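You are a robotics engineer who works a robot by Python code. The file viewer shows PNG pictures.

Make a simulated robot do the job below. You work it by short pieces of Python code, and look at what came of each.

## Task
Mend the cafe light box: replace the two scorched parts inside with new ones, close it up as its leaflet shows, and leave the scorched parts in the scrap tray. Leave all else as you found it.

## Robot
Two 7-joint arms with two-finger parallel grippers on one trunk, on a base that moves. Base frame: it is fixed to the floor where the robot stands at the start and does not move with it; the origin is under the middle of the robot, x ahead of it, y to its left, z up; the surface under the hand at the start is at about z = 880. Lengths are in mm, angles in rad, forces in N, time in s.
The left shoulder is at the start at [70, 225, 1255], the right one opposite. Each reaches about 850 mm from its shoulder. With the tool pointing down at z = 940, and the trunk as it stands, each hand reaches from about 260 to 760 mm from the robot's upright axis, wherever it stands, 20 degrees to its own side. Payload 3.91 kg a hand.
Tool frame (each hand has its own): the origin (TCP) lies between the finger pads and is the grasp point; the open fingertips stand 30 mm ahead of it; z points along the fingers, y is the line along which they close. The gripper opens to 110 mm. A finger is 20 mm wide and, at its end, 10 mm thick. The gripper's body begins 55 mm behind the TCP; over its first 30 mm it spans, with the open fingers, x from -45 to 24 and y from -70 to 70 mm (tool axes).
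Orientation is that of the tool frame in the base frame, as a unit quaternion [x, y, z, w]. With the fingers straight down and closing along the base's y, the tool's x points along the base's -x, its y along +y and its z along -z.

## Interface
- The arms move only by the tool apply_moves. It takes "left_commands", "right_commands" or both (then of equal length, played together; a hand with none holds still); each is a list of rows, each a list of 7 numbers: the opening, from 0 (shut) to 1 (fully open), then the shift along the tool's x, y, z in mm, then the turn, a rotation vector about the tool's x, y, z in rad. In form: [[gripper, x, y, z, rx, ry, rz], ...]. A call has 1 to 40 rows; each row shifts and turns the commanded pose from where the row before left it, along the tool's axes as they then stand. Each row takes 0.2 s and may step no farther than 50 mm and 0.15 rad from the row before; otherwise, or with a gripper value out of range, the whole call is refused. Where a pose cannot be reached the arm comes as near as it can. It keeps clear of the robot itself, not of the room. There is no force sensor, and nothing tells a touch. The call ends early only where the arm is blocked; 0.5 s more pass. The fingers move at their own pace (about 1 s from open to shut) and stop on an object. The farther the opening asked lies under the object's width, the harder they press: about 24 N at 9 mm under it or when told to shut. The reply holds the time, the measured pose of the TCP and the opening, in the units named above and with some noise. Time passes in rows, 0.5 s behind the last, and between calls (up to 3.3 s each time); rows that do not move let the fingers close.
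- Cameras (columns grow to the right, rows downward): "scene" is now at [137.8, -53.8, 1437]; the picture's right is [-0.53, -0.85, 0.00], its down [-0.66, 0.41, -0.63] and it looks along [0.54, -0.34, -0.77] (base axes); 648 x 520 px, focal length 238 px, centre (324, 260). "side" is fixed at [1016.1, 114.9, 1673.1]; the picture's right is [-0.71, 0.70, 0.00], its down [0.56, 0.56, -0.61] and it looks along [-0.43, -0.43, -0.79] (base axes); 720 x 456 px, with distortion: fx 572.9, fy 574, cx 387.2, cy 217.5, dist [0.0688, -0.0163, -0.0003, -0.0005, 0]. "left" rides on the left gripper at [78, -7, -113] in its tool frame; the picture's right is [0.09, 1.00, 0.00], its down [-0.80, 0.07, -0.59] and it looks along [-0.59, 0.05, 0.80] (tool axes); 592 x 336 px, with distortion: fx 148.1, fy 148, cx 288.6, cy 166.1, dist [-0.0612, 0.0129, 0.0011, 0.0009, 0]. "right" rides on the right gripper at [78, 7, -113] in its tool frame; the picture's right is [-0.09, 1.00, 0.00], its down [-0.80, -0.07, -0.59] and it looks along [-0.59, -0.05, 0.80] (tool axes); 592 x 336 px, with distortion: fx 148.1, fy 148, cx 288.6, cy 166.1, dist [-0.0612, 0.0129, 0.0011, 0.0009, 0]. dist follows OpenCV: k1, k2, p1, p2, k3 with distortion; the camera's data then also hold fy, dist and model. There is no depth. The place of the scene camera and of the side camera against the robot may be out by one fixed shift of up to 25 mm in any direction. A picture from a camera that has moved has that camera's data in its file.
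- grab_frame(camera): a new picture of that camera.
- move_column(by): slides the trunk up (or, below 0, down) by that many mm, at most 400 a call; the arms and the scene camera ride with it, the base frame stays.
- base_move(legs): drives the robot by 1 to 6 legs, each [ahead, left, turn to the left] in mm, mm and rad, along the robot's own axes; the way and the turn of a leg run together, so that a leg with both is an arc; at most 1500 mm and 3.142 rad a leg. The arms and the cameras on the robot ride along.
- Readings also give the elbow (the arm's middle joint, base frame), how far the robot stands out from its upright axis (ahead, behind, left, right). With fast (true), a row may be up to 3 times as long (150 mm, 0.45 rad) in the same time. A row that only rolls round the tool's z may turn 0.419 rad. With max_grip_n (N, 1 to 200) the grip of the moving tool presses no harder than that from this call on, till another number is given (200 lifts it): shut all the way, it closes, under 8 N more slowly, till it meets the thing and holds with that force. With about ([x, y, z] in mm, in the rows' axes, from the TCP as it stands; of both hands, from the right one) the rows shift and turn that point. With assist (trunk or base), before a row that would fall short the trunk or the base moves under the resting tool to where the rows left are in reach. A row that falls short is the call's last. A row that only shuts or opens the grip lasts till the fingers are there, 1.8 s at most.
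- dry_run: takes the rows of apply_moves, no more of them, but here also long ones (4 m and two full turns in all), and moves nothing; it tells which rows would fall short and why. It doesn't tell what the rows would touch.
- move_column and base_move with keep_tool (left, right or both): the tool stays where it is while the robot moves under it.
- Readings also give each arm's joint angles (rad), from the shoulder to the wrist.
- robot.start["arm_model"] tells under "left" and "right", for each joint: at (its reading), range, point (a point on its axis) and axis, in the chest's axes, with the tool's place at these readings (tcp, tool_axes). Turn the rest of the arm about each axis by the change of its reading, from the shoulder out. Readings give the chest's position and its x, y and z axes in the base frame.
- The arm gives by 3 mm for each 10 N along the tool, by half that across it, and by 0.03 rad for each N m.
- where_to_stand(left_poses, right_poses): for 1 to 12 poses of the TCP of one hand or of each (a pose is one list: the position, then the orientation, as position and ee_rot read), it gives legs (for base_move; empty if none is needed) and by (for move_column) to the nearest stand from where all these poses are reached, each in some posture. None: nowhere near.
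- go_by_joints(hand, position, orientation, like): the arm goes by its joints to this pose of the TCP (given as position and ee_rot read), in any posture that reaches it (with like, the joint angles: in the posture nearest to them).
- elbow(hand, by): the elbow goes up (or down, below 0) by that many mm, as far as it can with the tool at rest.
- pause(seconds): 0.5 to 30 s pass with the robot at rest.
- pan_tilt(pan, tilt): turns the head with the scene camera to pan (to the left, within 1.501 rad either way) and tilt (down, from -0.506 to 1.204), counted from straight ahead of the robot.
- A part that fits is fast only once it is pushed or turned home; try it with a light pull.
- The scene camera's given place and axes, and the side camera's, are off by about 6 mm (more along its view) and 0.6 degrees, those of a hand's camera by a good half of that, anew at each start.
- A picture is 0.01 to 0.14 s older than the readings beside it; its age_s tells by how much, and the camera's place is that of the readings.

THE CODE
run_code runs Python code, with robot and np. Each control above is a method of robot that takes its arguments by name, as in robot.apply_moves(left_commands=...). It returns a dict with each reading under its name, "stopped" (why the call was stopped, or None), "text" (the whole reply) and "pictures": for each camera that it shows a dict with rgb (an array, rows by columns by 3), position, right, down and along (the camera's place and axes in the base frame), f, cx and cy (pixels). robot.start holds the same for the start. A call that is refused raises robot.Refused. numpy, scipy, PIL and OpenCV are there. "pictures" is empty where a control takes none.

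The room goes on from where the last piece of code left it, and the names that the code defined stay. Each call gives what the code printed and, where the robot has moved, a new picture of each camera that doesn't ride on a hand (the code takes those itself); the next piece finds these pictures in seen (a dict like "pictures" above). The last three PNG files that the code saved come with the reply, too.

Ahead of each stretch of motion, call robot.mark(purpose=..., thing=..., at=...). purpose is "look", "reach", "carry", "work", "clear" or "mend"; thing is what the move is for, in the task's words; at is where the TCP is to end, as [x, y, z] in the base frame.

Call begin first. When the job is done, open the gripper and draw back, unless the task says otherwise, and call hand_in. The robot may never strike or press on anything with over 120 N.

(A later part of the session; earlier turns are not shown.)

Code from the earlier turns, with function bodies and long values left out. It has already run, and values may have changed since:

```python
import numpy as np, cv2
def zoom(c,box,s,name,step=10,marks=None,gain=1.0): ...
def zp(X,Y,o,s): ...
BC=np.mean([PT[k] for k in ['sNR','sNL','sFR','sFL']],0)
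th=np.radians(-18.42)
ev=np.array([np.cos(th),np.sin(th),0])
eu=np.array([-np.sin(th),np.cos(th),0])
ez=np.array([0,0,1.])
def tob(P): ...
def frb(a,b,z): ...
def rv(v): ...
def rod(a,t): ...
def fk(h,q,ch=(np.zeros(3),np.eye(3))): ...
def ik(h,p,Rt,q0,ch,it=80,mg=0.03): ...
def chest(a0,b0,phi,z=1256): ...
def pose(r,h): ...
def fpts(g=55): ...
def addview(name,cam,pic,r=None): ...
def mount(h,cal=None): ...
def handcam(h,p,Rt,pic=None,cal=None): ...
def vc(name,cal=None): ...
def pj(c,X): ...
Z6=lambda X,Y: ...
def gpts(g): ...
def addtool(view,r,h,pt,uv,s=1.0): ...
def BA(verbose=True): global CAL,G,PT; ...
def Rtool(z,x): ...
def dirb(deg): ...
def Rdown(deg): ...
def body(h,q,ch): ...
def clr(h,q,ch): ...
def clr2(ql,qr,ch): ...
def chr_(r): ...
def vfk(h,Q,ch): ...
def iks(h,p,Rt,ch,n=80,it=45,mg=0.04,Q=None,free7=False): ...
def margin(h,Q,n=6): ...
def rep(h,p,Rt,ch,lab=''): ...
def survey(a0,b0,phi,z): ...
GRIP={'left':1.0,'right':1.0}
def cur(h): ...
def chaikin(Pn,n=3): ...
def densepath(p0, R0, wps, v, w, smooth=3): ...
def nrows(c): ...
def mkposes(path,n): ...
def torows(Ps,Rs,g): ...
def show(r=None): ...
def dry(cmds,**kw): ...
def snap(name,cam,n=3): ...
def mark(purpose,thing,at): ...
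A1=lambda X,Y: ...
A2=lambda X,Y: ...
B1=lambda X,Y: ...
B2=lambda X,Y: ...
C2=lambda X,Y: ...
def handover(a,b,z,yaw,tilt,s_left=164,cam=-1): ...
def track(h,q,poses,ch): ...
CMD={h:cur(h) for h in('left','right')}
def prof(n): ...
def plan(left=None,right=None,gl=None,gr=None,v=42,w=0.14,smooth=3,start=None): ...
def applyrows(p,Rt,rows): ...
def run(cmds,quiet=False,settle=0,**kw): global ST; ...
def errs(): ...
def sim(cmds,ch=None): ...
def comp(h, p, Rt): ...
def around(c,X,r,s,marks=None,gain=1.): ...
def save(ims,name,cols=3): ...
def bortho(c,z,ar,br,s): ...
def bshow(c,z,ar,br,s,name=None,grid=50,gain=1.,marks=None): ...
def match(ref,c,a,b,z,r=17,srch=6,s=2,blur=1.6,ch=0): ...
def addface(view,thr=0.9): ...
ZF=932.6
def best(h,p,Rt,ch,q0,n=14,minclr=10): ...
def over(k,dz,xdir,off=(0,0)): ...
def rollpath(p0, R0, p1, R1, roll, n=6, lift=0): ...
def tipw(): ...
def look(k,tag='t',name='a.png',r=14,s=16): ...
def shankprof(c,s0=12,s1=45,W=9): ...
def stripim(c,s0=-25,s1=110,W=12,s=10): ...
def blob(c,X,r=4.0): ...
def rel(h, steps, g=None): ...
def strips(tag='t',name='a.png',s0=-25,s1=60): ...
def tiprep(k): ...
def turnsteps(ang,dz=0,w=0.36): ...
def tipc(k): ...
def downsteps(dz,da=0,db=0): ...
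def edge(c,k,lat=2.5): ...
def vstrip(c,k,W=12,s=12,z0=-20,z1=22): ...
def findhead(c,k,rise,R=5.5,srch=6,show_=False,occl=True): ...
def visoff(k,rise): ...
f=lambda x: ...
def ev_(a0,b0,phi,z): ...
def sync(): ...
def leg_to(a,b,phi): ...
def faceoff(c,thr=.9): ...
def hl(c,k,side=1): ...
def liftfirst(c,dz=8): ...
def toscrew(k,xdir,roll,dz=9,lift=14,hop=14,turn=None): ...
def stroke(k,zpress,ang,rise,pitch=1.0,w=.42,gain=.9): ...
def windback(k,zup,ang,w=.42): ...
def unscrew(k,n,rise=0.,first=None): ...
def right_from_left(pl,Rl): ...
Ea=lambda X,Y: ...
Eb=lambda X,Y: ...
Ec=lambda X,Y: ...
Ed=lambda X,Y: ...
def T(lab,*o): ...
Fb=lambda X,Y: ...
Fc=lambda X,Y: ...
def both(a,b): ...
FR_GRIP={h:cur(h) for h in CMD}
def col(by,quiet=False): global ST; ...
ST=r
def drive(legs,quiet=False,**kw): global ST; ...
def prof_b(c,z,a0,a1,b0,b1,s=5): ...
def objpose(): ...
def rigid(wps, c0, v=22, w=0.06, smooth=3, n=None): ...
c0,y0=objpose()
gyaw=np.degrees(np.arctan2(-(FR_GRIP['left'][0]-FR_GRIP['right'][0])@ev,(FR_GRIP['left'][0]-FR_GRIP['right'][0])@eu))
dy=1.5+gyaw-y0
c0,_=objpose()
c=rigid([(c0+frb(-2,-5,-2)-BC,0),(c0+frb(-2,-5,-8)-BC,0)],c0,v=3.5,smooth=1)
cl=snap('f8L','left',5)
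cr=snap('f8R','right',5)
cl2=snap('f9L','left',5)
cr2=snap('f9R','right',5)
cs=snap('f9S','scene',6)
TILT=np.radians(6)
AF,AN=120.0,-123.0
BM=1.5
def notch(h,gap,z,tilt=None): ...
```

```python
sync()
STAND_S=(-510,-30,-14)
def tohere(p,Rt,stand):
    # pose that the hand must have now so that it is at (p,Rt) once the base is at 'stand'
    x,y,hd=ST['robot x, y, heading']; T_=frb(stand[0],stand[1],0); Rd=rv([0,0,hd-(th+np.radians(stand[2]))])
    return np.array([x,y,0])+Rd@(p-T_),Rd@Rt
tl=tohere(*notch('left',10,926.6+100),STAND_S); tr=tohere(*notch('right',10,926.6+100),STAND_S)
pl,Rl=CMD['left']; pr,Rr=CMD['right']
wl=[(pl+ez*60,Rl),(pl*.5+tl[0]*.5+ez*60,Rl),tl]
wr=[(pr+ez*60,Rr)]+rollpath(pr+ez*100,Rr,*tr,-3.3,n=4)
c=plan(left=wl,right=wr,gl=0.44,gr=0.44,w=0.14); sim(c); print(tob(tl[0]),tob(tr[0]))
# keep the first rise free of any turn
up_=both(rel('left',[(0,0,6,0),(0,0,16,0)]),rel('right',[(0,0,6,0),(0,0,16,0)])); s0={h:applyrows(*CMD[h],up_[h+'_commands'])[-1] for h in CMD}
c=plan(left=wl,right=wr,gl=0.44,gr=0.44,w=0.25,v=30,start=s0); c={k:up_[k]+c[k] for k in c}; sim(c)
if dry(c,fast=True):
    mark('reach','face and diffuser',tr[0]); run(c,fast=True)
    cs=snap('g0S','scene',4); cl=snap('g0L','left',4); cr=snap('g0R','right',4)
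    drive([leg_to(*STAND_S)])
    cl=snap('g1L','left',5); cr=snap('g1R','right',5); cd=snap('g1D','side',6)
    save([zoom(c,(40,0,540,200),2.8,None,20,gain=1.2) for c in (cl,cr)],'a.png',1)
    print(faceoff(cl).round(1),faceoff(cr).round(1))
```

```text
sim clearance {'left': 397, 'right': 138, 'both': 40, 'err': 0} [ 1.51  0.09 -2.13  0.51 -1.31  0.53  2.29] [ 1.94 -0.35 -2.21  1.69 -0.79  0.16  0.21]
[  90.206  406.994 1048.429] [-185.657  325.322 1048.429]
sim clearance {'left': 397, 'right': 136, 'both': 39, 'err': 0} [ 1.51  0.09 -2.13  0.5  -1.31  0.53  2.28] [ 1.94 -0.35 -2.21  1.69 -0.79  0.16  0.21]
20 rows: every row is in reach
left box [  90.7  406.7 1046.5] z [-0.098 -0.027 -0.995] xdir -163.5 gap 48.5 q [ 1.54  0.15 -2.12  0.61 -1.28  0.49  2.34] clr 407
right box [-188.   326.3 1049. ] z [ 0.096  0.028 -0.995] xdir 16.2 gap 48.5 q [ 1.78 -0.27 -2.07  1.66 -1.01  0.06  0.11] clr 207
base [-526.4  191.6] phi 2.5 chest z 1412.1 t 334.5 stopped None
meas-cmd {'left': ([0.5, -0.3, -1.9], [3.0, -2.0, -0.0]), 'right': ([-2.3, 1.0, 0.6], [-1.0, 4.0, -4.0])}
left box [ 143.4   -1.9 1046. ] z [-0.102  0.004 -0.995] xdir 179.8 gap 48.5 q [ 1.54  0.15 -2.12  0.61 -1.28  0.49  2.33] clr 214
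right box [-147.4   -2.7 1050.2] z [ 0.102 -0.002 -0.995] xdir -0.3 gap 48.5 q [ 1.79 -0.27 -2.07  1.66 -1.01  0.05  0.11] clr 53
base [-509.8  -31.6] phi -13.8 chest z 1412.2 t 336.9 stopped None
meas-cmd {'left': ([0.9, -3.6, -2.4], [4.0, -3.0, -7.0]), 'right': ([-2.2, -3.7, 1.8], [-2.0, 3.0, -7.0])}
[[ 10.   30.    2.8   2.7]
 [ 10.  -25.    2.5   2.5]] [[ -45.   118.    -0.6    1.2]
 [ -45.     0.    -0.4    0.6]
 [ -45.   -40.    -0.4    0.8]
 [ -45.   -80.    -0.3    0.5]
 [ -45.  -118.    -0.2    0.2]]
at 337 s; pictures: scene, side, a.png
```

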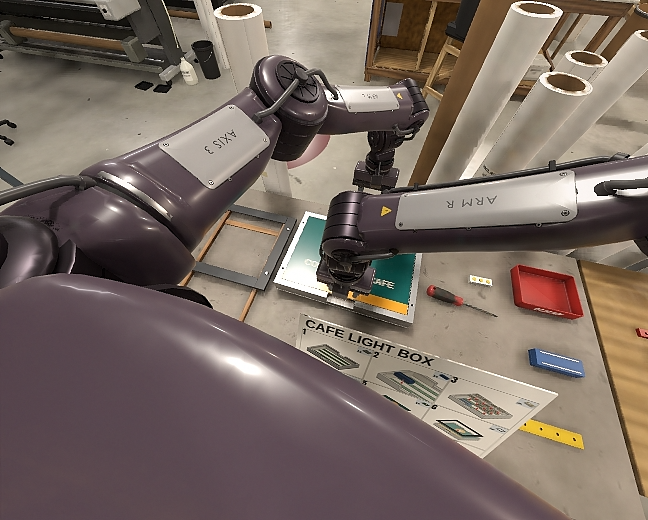

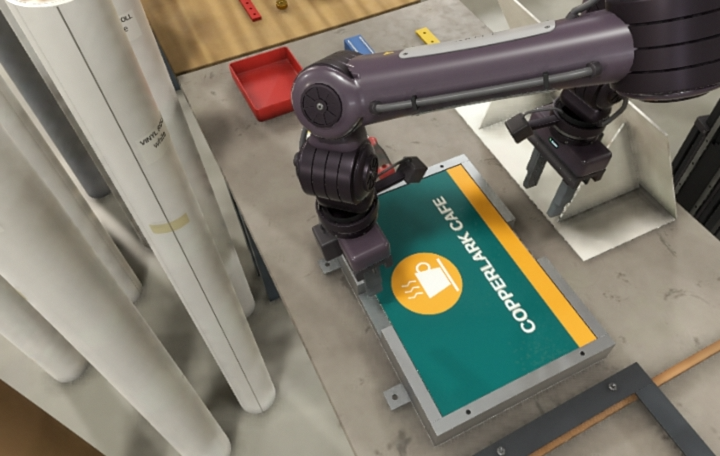

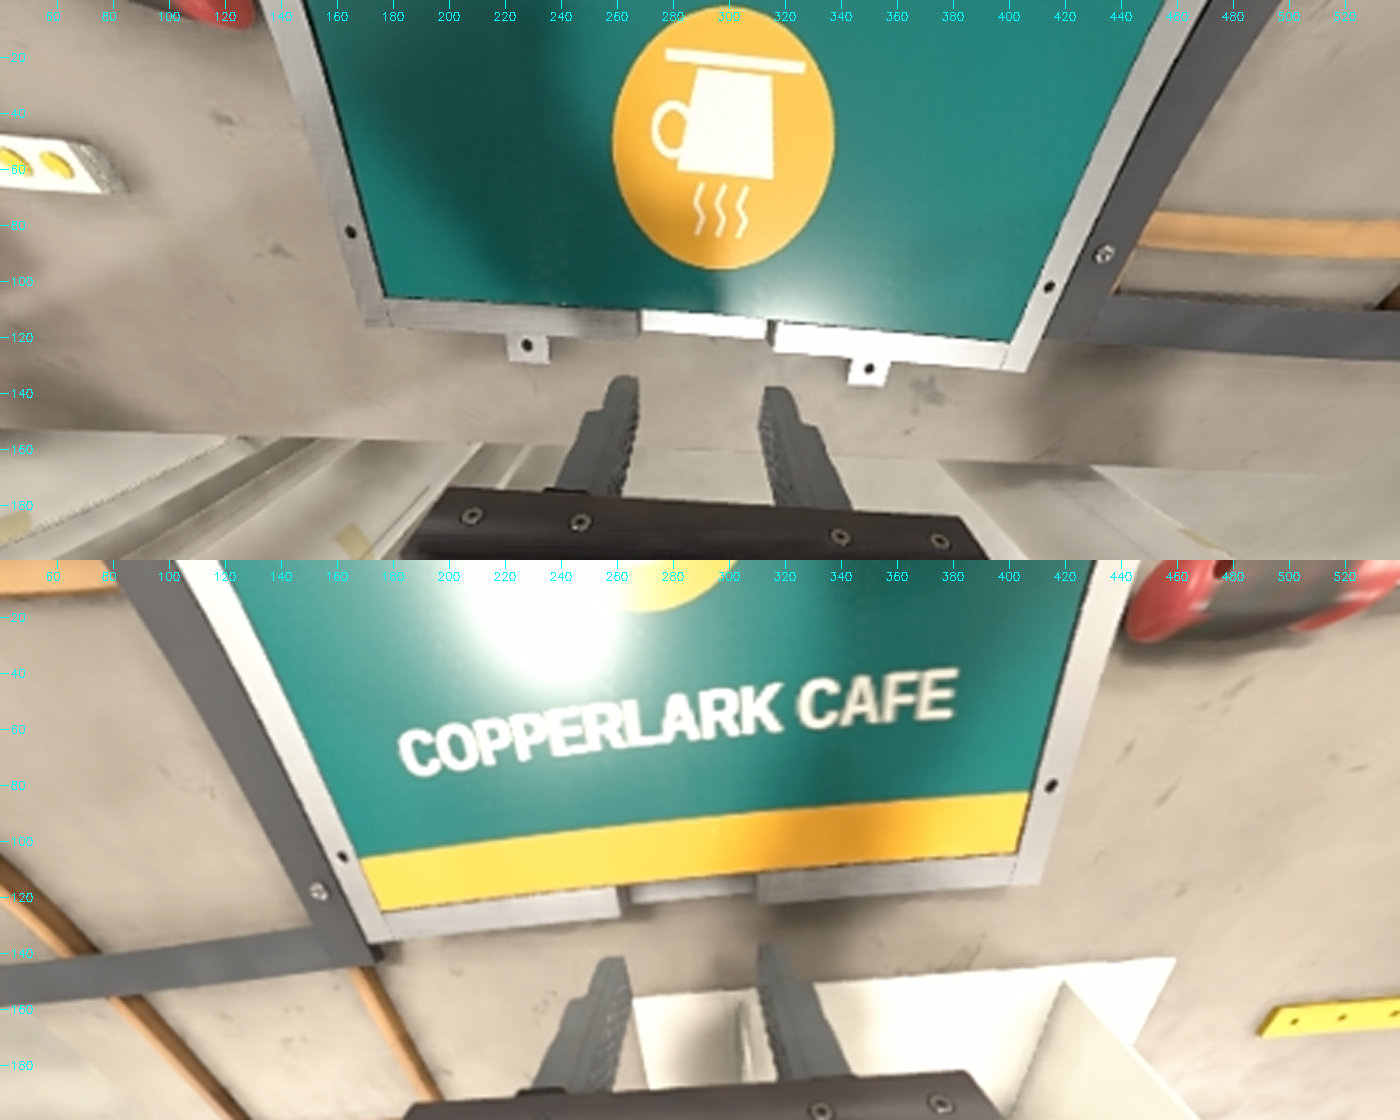

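```python
mark('reach','face and diffuser',cur('right')[0]-ez*100); col(-73)
cl=snap('g2L','left',5); cr=snap('g2R','right',5)
def tips(h,z=None):
    p,Rt=cur(h); g=ST[h+'_finger_gap']/2; return np.array([tob(p+Rt@np.array([10,s*y,23.])) for s in(-1,1) for y in (g,g+10)])
print(tips('left').round(1),tips('right').round(1))
save([bshow(cl,ZF,(70,150),(-210,210),3.4,None,10),bshow(cr,ZF,(-155,-75),(-210,210),3.4,None,10),bshow(vc('g1D'),ZF,(-155,-75),(-210,210),3.4,None,10)],'a.png',1)
zoom(snap('g2S','scene',4),(290,230,420,340),9,'b.png',20)
```

```text
left box [143.3  -1.7 974.1] z [-0.102  0.004 -0.995] xdir 179.9 gap 48.5 q [ 1.53  0.14 -2.13  0.6  -1.28  0.5   2.33] clr 149
right box [-146.1   -0.2  976.9] z [ 0.102 -0.002 -0.995] xdir -0.3 gap 48.5 q [ 1.78 -0.27 -2.08  1.66 -1.01  0.05  0.11] clr 42
base [-509.9  -31.4] phi -13.7 chest z 1342.2 t 338.3 stopped None
meas-cmd {'left': ([0.9, -3.4, -1.3], [4.0, -3.0, -5.0]), 'right': ([-0.9, -1.1, 1.5], [-2.0, 3.0, -7.0])}
[[131.  -25.8 952.1]
 [131.  -35.8 952.1]
 [131.1  22.7 952.3]
 [131.1  32.7 952.4]] [[-133.7   24.   955. ]
 [-133.6   34.   955. ]
 [-133.9  -24.5  955.1]
 [-134.   -34.5  955.1]]
at 338 s; pictures: scene, side, a.png, b.png
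```

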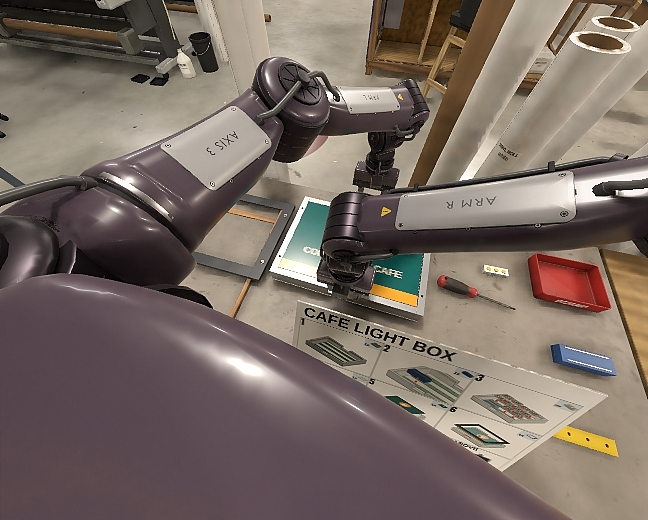

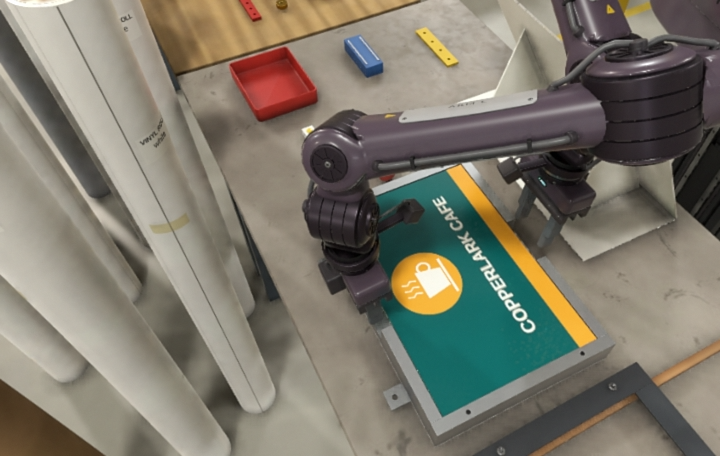

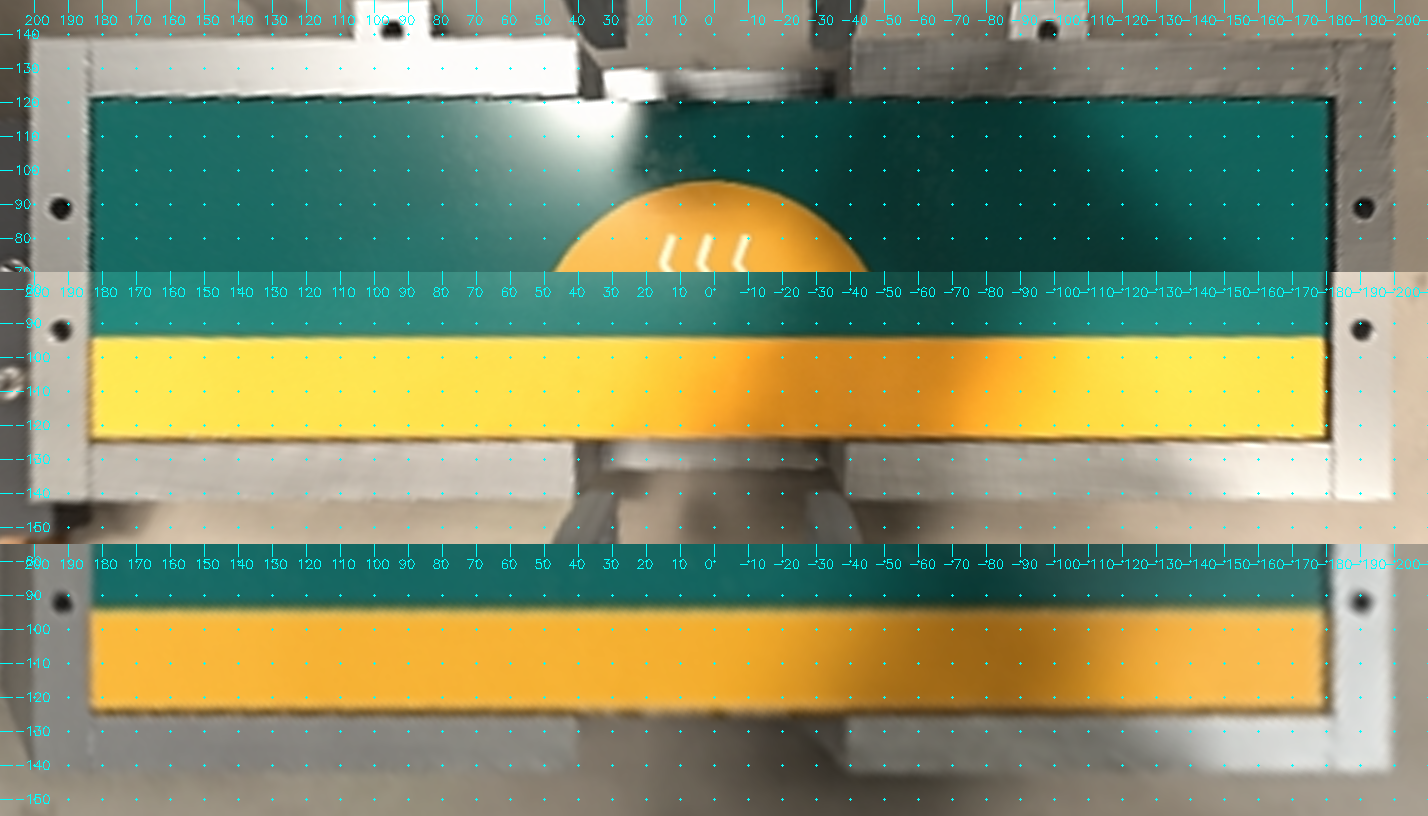

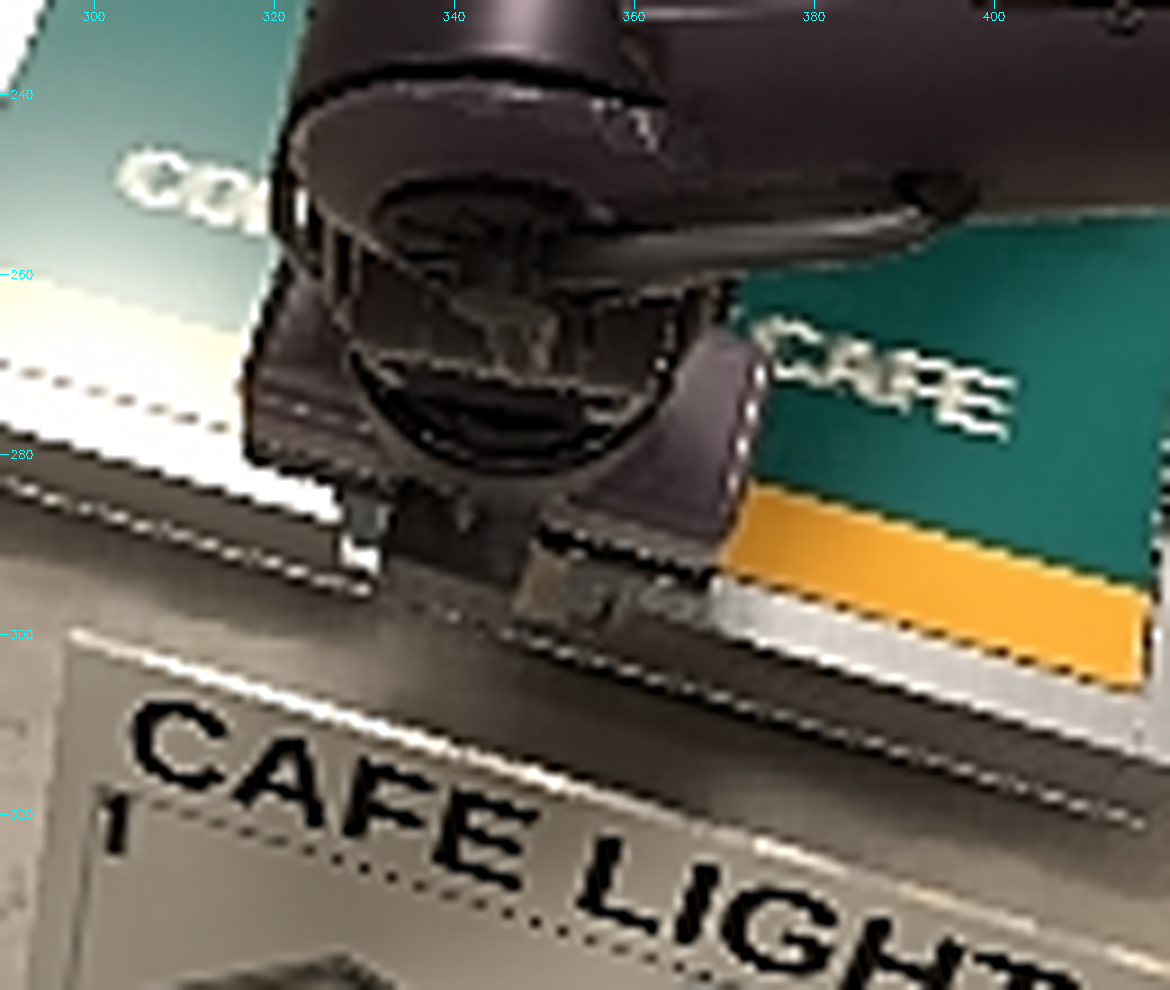

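```python
T('leaf top left',('g2S',(297.5,300)),('S',(208.5,282.5)),('f9S',zp(638,1046,(380,240),7)),('f6D',(668,135)))
def cpt(h,cmd=False): p,Rt=CMD[h] if cmd else cur(h); return tob(p+Rt@np.array([10,0,23.]))
def notchat(h,a,b,z,yaw=0,tilt=None):
    t=TILT if tilt is None else tilt; s=1 if h=='left' else -1; inn=-s*dirb(yaw)
    Rt=Rtool(-ez*np.cos(t)+inn*np.sin(t),inn); return frb(a,b,z)-Rt@np.array([10,0,23.]),Rt
tl=comp('left',*notchat('left',120.8+4,.6,926.3)); tr=comp('right',*notchat('right',-123.6-4,1.4,926.3))
c=plan(left=[(tl[0]+ez*16+ev*2,tl[1]),tl],right=[(tr[0]+ez*16-ev*2,tr[1]),tr],gl=.41,gr=.41,v=8); sim(c)
if dry(c):
    run(c,settle=1); print(cpt('left').round(1),cpt('right').round(1))
    cl=snap('g3L','left',5); cr=snap('g3R','right',5)
    save([zoom(c,(230,100,350,180),6,None,10,gain=1.3) for c in (cl,cr)],'a.png',2)
    save([bshow(cl,ZF,(100,150),(-60,60),6,None,10),bshow(cr,ZF,(-155,-105),(-60,60),6,None,10)],'b.png',2)
```

```text
leaf top left [-258.7   53.8 1145.9] [[-0.8, 0.8], [-1.2, -1.3], [-0.5, 1.1], [-2.3, 0.0]]
sim clearance {'left': 138, 'right': 47, 'both': 39, 'err': 0} [ 1.47  0.12 -2.15  0.54 -1.24  0.52  2.33] [ 1.72 -0.3  -2.15  1.57 -0.95  0.03  0.05]
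6 rows: every row is in reach
left box [139.    7.8 960.8] z [-0.093  0.037 -0.995] xdir -179.7 gap 46.4 q [ 1.51  0.13 -2.15  0.59 -1.26  0.48  2.34] clr 144
right box [-140.4    1.5  947.2] z [ 0.107 -0.    -0.994] xdir 0.3 gap 44.7 q [ 1.6  -0.24 -2.04  1.55 -1.09 -0.07 -0.03] clr 47
base [-509.9  -31.4] phi -13.7 chest z 1340.4 t 340.7 stopped None
meas-cmd {'left': ([2.7, 3.8, 11.3], [41.0, -14.0, -4.0]), 'right': ([-1.3, -1.0, 0.5], [-3.0, 0.0, -2.0])}
[126.9   8.6 938.8] [-128.     1.6  925.4]
at 341 s; pictures: scene, side, a.png, b.png
```

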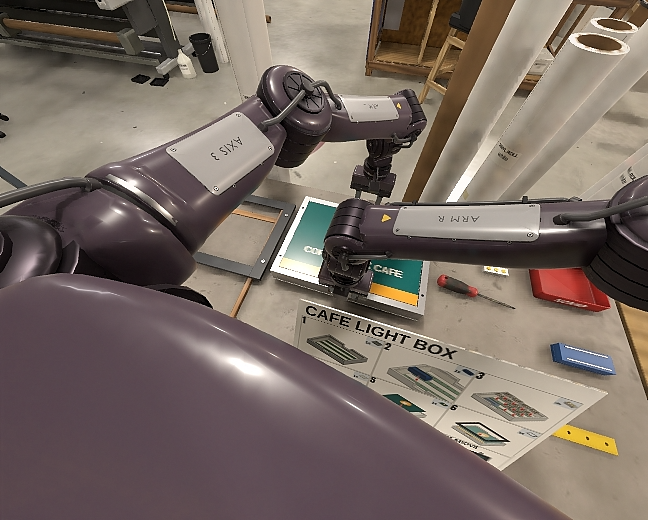

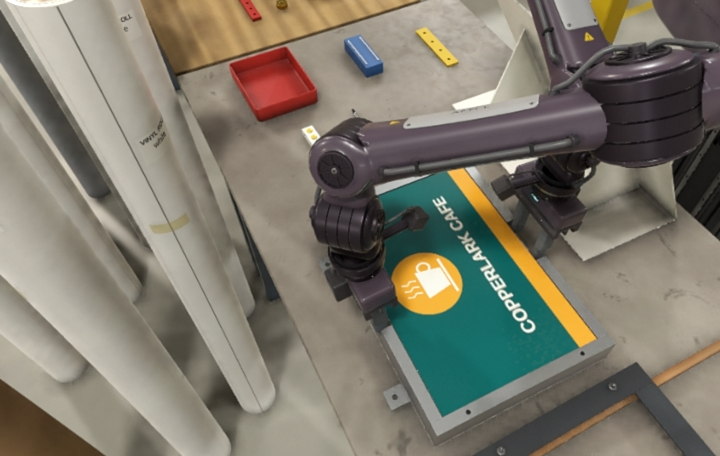

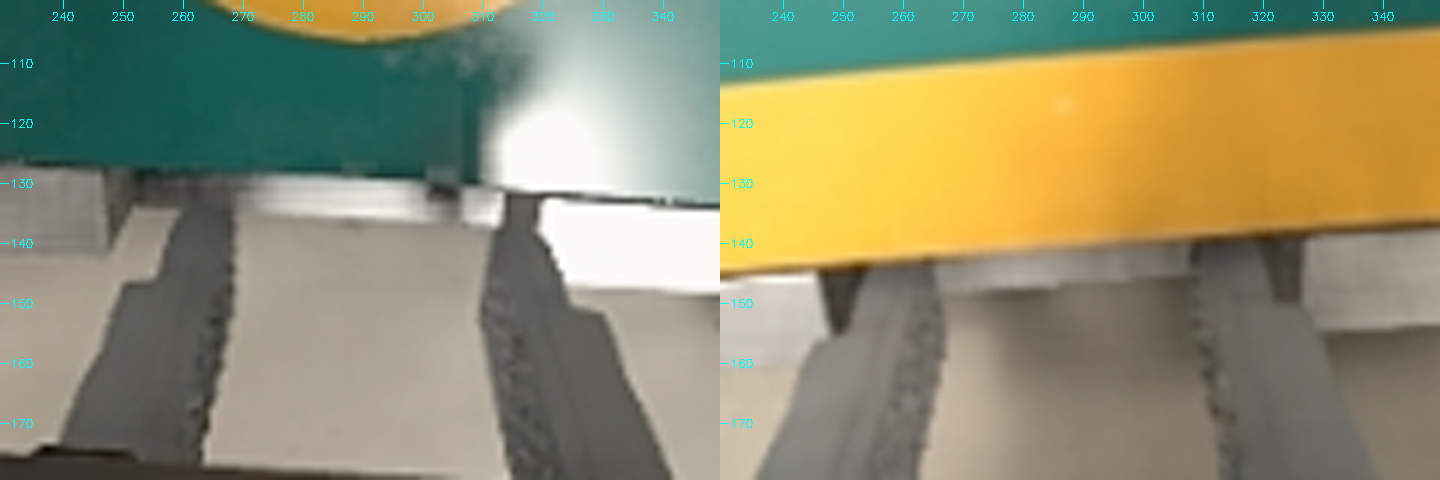

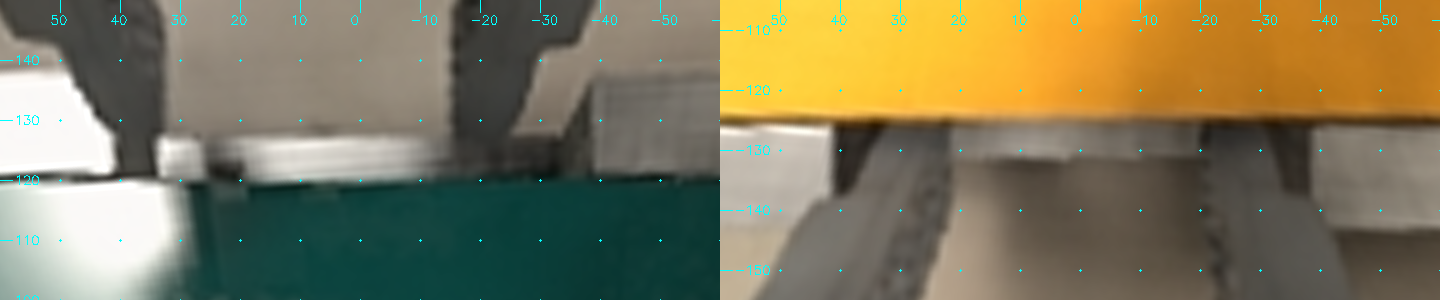

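```python
mark('mend','face and diffuser',cur('left')[0]-ez*12)
run(rel('left',[(0,0,6,0),(0,0,7,0),(0,-1.5,4,0),(0,-2,0,0)],g=.39),settle=1); print(cpt('left').round(1),cpt('left',True).round(1))
cl=snap('g4L','left',5); bshow(cl,ZF,(100,150),(-60,60),8,'b.png',10)
```

```text
left box [137.5  -4.3 964. ] z [-0.105 -0.003 -0.994] xdir 180.0 gap 42.4 q [ 1.52  0.16 -2.1   0.64 -1.26  0.47  2.35] clr 148
right box [-139.3    0.7  946.6] z [ 0.105 -0.001 -0.994] xdir 0.2 gap 44.7 q [ 1.61 -0.24 -2.04  1.56 -1.09 -0.07 -0.02] clr 47
base [-509.9  -31.4] phi -13.7 chest z 1340.3 t 342.5 stopped None
meas-cmd {'left': ([1.2, -4.8, -2.5], [1.0, -3.0, -5.0]), 'right': ([-0.2, -1.8, -0.1], [-3.0, 2.0, -4.0])}
[125.2  -4.3 942.2] [123.9   0.4 944.7]
at 343 s; pictures: scene, side, b.png
```

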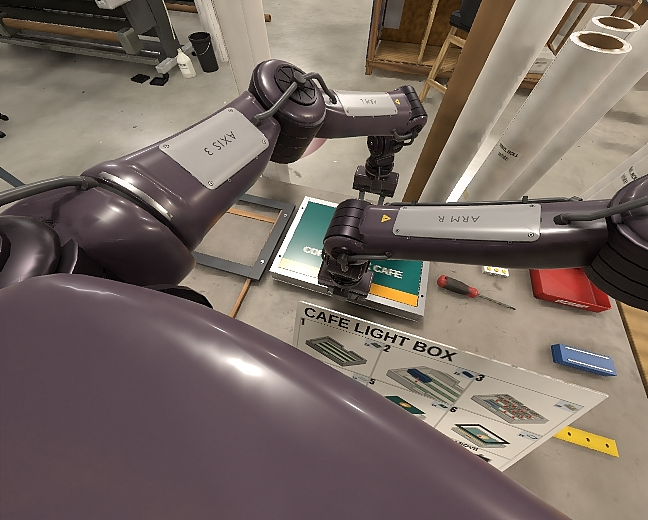

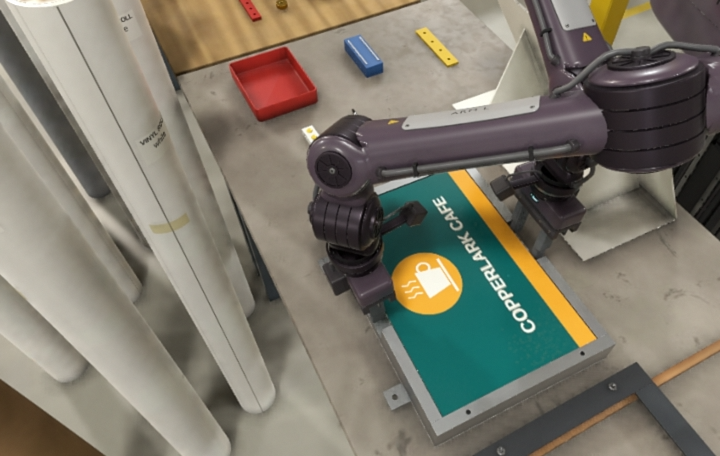

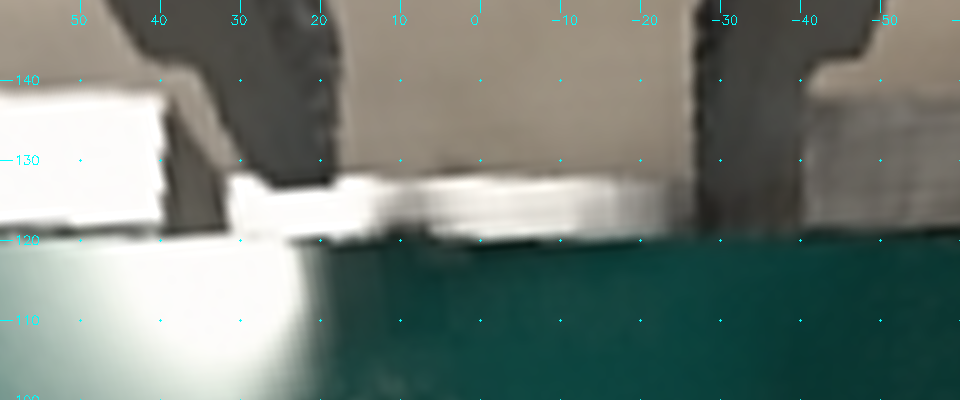

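```python
run(rel('left',[(.5,1,-2,0),(.3,.7,-4,0),(0,.3,-4,0),(0,0,-4,0),(0,0,-2.5,0)]),settle=1); print(cpt('left').round(1),cpt('left',True).round(1),cpt('right').round(1))
cl=snap('g5L','left',5); cr=snap('g5R','right',5)
save([bshow(cl,ZF,(100,150),(-60,60),6,None,10),bshow(cr,ZF,(-155,-105),(-60,60),6,None,10)],'b.png',2)
```

```text
left box [136.9  -1.  948.9] z [-0.105 -0.003 -0.994] xdir 180.0 gap 42.4 q [ 1.48  0.14 -2.12  0.58 -1.24  0.48  2.34] clr 140
right box [-139.2    0.7  946.4] z [ 0.105 -0.001 -0.994] xdir 0.2 gap 44.7 q [ 1.61 -0.24 -2.04  1.56 -1.09 -0.07 -0.02] clr 48
base [-509.9  -31.4] phi -13.7 chest z 1340.3 t 343.8 stopped None
meas-cmd {'left': ([-0.2, -3.5, -1.1], [1.0, -3.0, -5.0]), 'right': ([-0.1, -1.8, -0.3], [-3.0, 2.0, -4.0])}
[124.5  -1.1 927.1] [124.7   2.4 928.2] [-126.8    0.7  924.6]
at 344 s; pictures: scene, side, b.png
```

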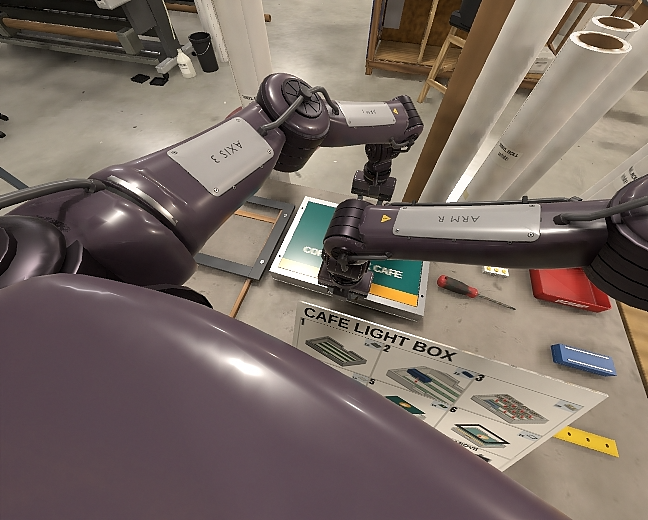

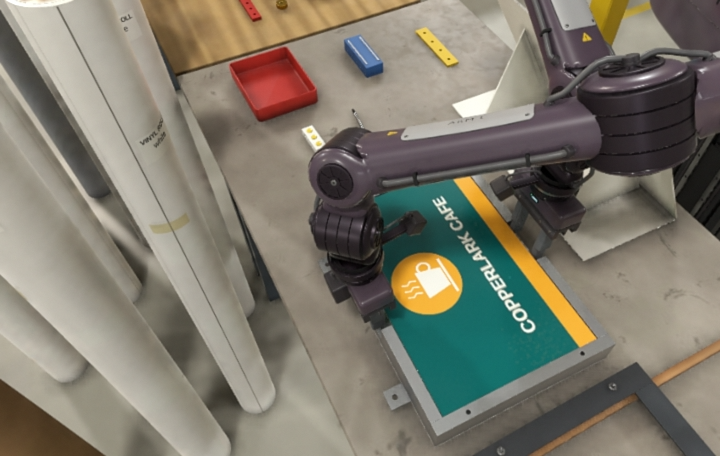

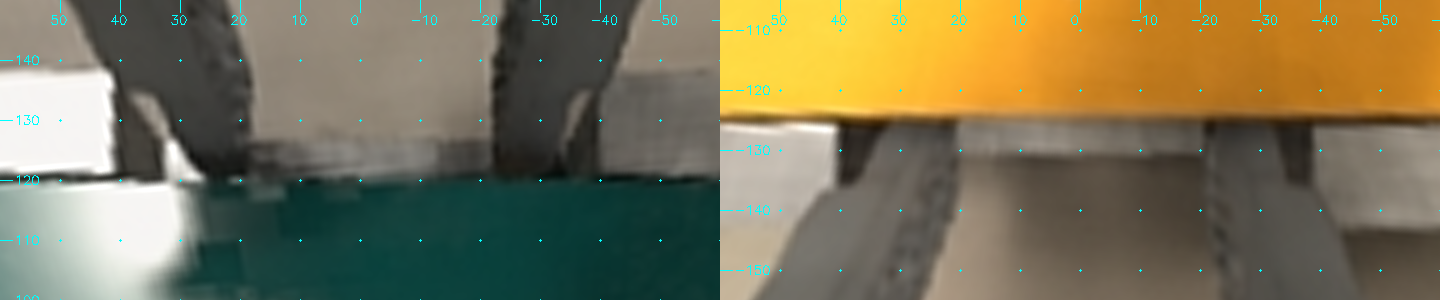

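```python
mark('reach','face and diffuser',cur('right')[0]+ev*3)
c=both(rel('left',[(-2.5,.6,-1,0),(-2.5,.4,0,0),(-1.8,0,0,0),(-1.2,0,0,0)]),rel('right',[(1.2,0,.8,0),(1.8,0,0,0),(1.8,0,0,0),(1.2,0,0,0)]))
run(c,settle=2); print(cpt('left').round(1),cpt('left',True).round(1),cpt('right').round(1),cpt('right',True).round(1))
cl=snap('g6L','left',5); cr=snap('g6R','right',5)
save([bshow(cl,ZF,(100,150),(-60,60),6,None,10),bshow(cr,ZF,(-155,-105),(-60,60),6,None,10)],'b.png',2)
```

```text
left box [132.9   0.8 946.7] z [-0.097 -0.004 -0.995] xdir 180.0 gap 42.3 q [ 1.49  0.19 -2.08  0.67 -1.23  0.42  2.37] clr 147
right box [-135.8    1.5  947.8] z [ 0.098 -0.002 -0.995] xdir -0.0 gap 44.9 q [ 1.61 -0.24 -2.03  1.54 -1.1  -0.05 -0.03] clr 51
base [-509.9  -31.4] phi -13.7 chest z 1341.2 t 345.2 stopped None
meas-cmd {'left': ([3.8, -2.7, -2.3], [0.0, -11.0, -5.0]), 'right': ([-2.7, -1.0, 0.3], [-4.0, 10.0, -8.0])}
[120.7   0.8 924.8] [116.7   3.4 927.2] [-123.6    1.4  925.9] [-120.7    2.6  925.7]
at 345 s; pictures: scene, side, b.png
```

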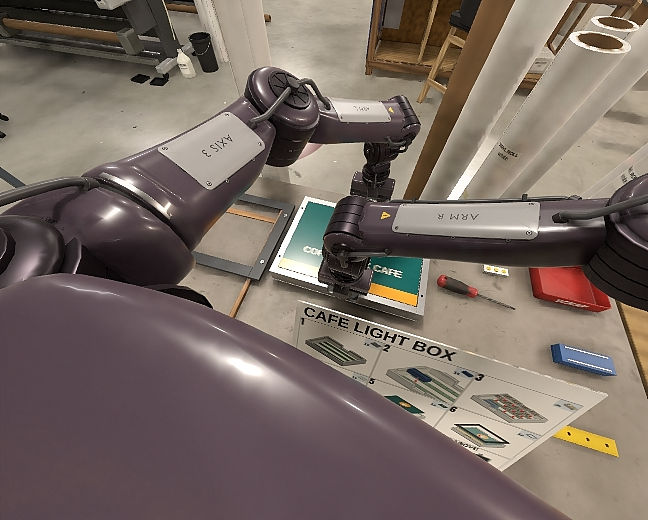

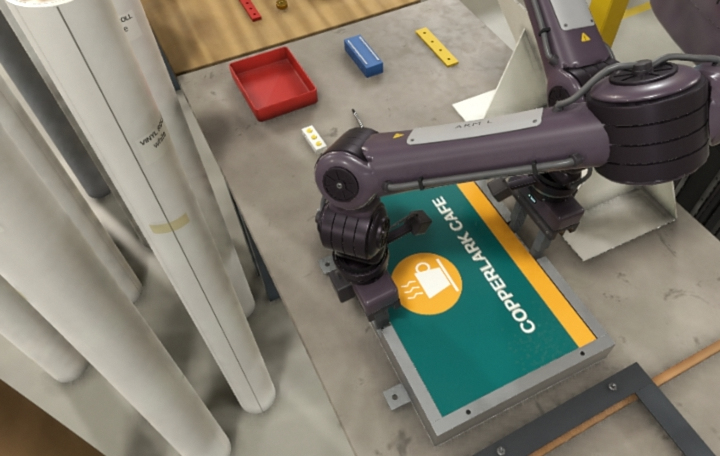

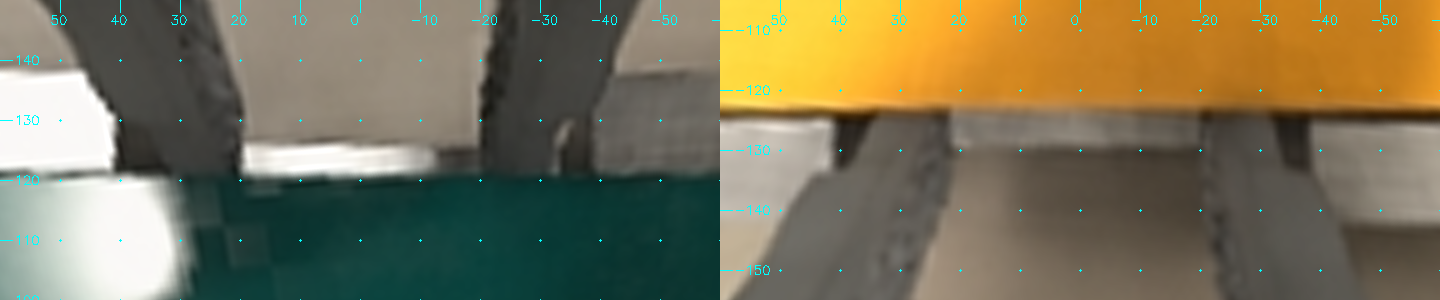

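```python
SH_PICK={h:cur(h) for h in CMD}; SH_BASE=ST['robot x, y, heading']
mark('carry','face and diffuser',cur('right')[0]+ez*20); col(20); print(cpt('left').round(1),cpt('right').round(1))
cl=snap('g7L','left',5); cr=snap('g7R','right',5); cd=snap('g7D','side',8); cs=snap('g7S','scene',5)
save([zoom(c,(60,0,520,190),3,None,20,gain=1.2) for c in (cl,cr)],'a.png',1)
zoom(cd,(360,280,640,456),5,'b.png',20); zoom(cs,(255,240,440,335),7,'c.png',20)
```

```text
left box [133.7   0.7 965.6] z [-0.099 -0.002 -0.995] xdir 180.0 gap 42.6 q [ 1.5   0.2  -2.06  0.69 -1.25  0.4   2.37] clr 162
right box [-134.5    2.5  967.2] z [ 0.095 -0.001 -0.995] xdir 0.1 gap 44.9 q [ 1.61 -0.24 -2.03  1.55 -1.1  -0.05 -0.03] clr 53
base [-509.8  -31.4] phi -13.7 chest z 1356.0 t 346.2 stopped None
meas-cmd {'left': ([4.6, -2.9, -3.4], [2.0, -9.0, -5.0]), 'right': ([-1.5, 0.0, -0.3], [-2.0, 12.0, -6.0])}
[121.5   0.6 943.7] [-122.4    2.5  945.3]
at 346 s; pictures: scene, side, a.png, b.png, c.png
```

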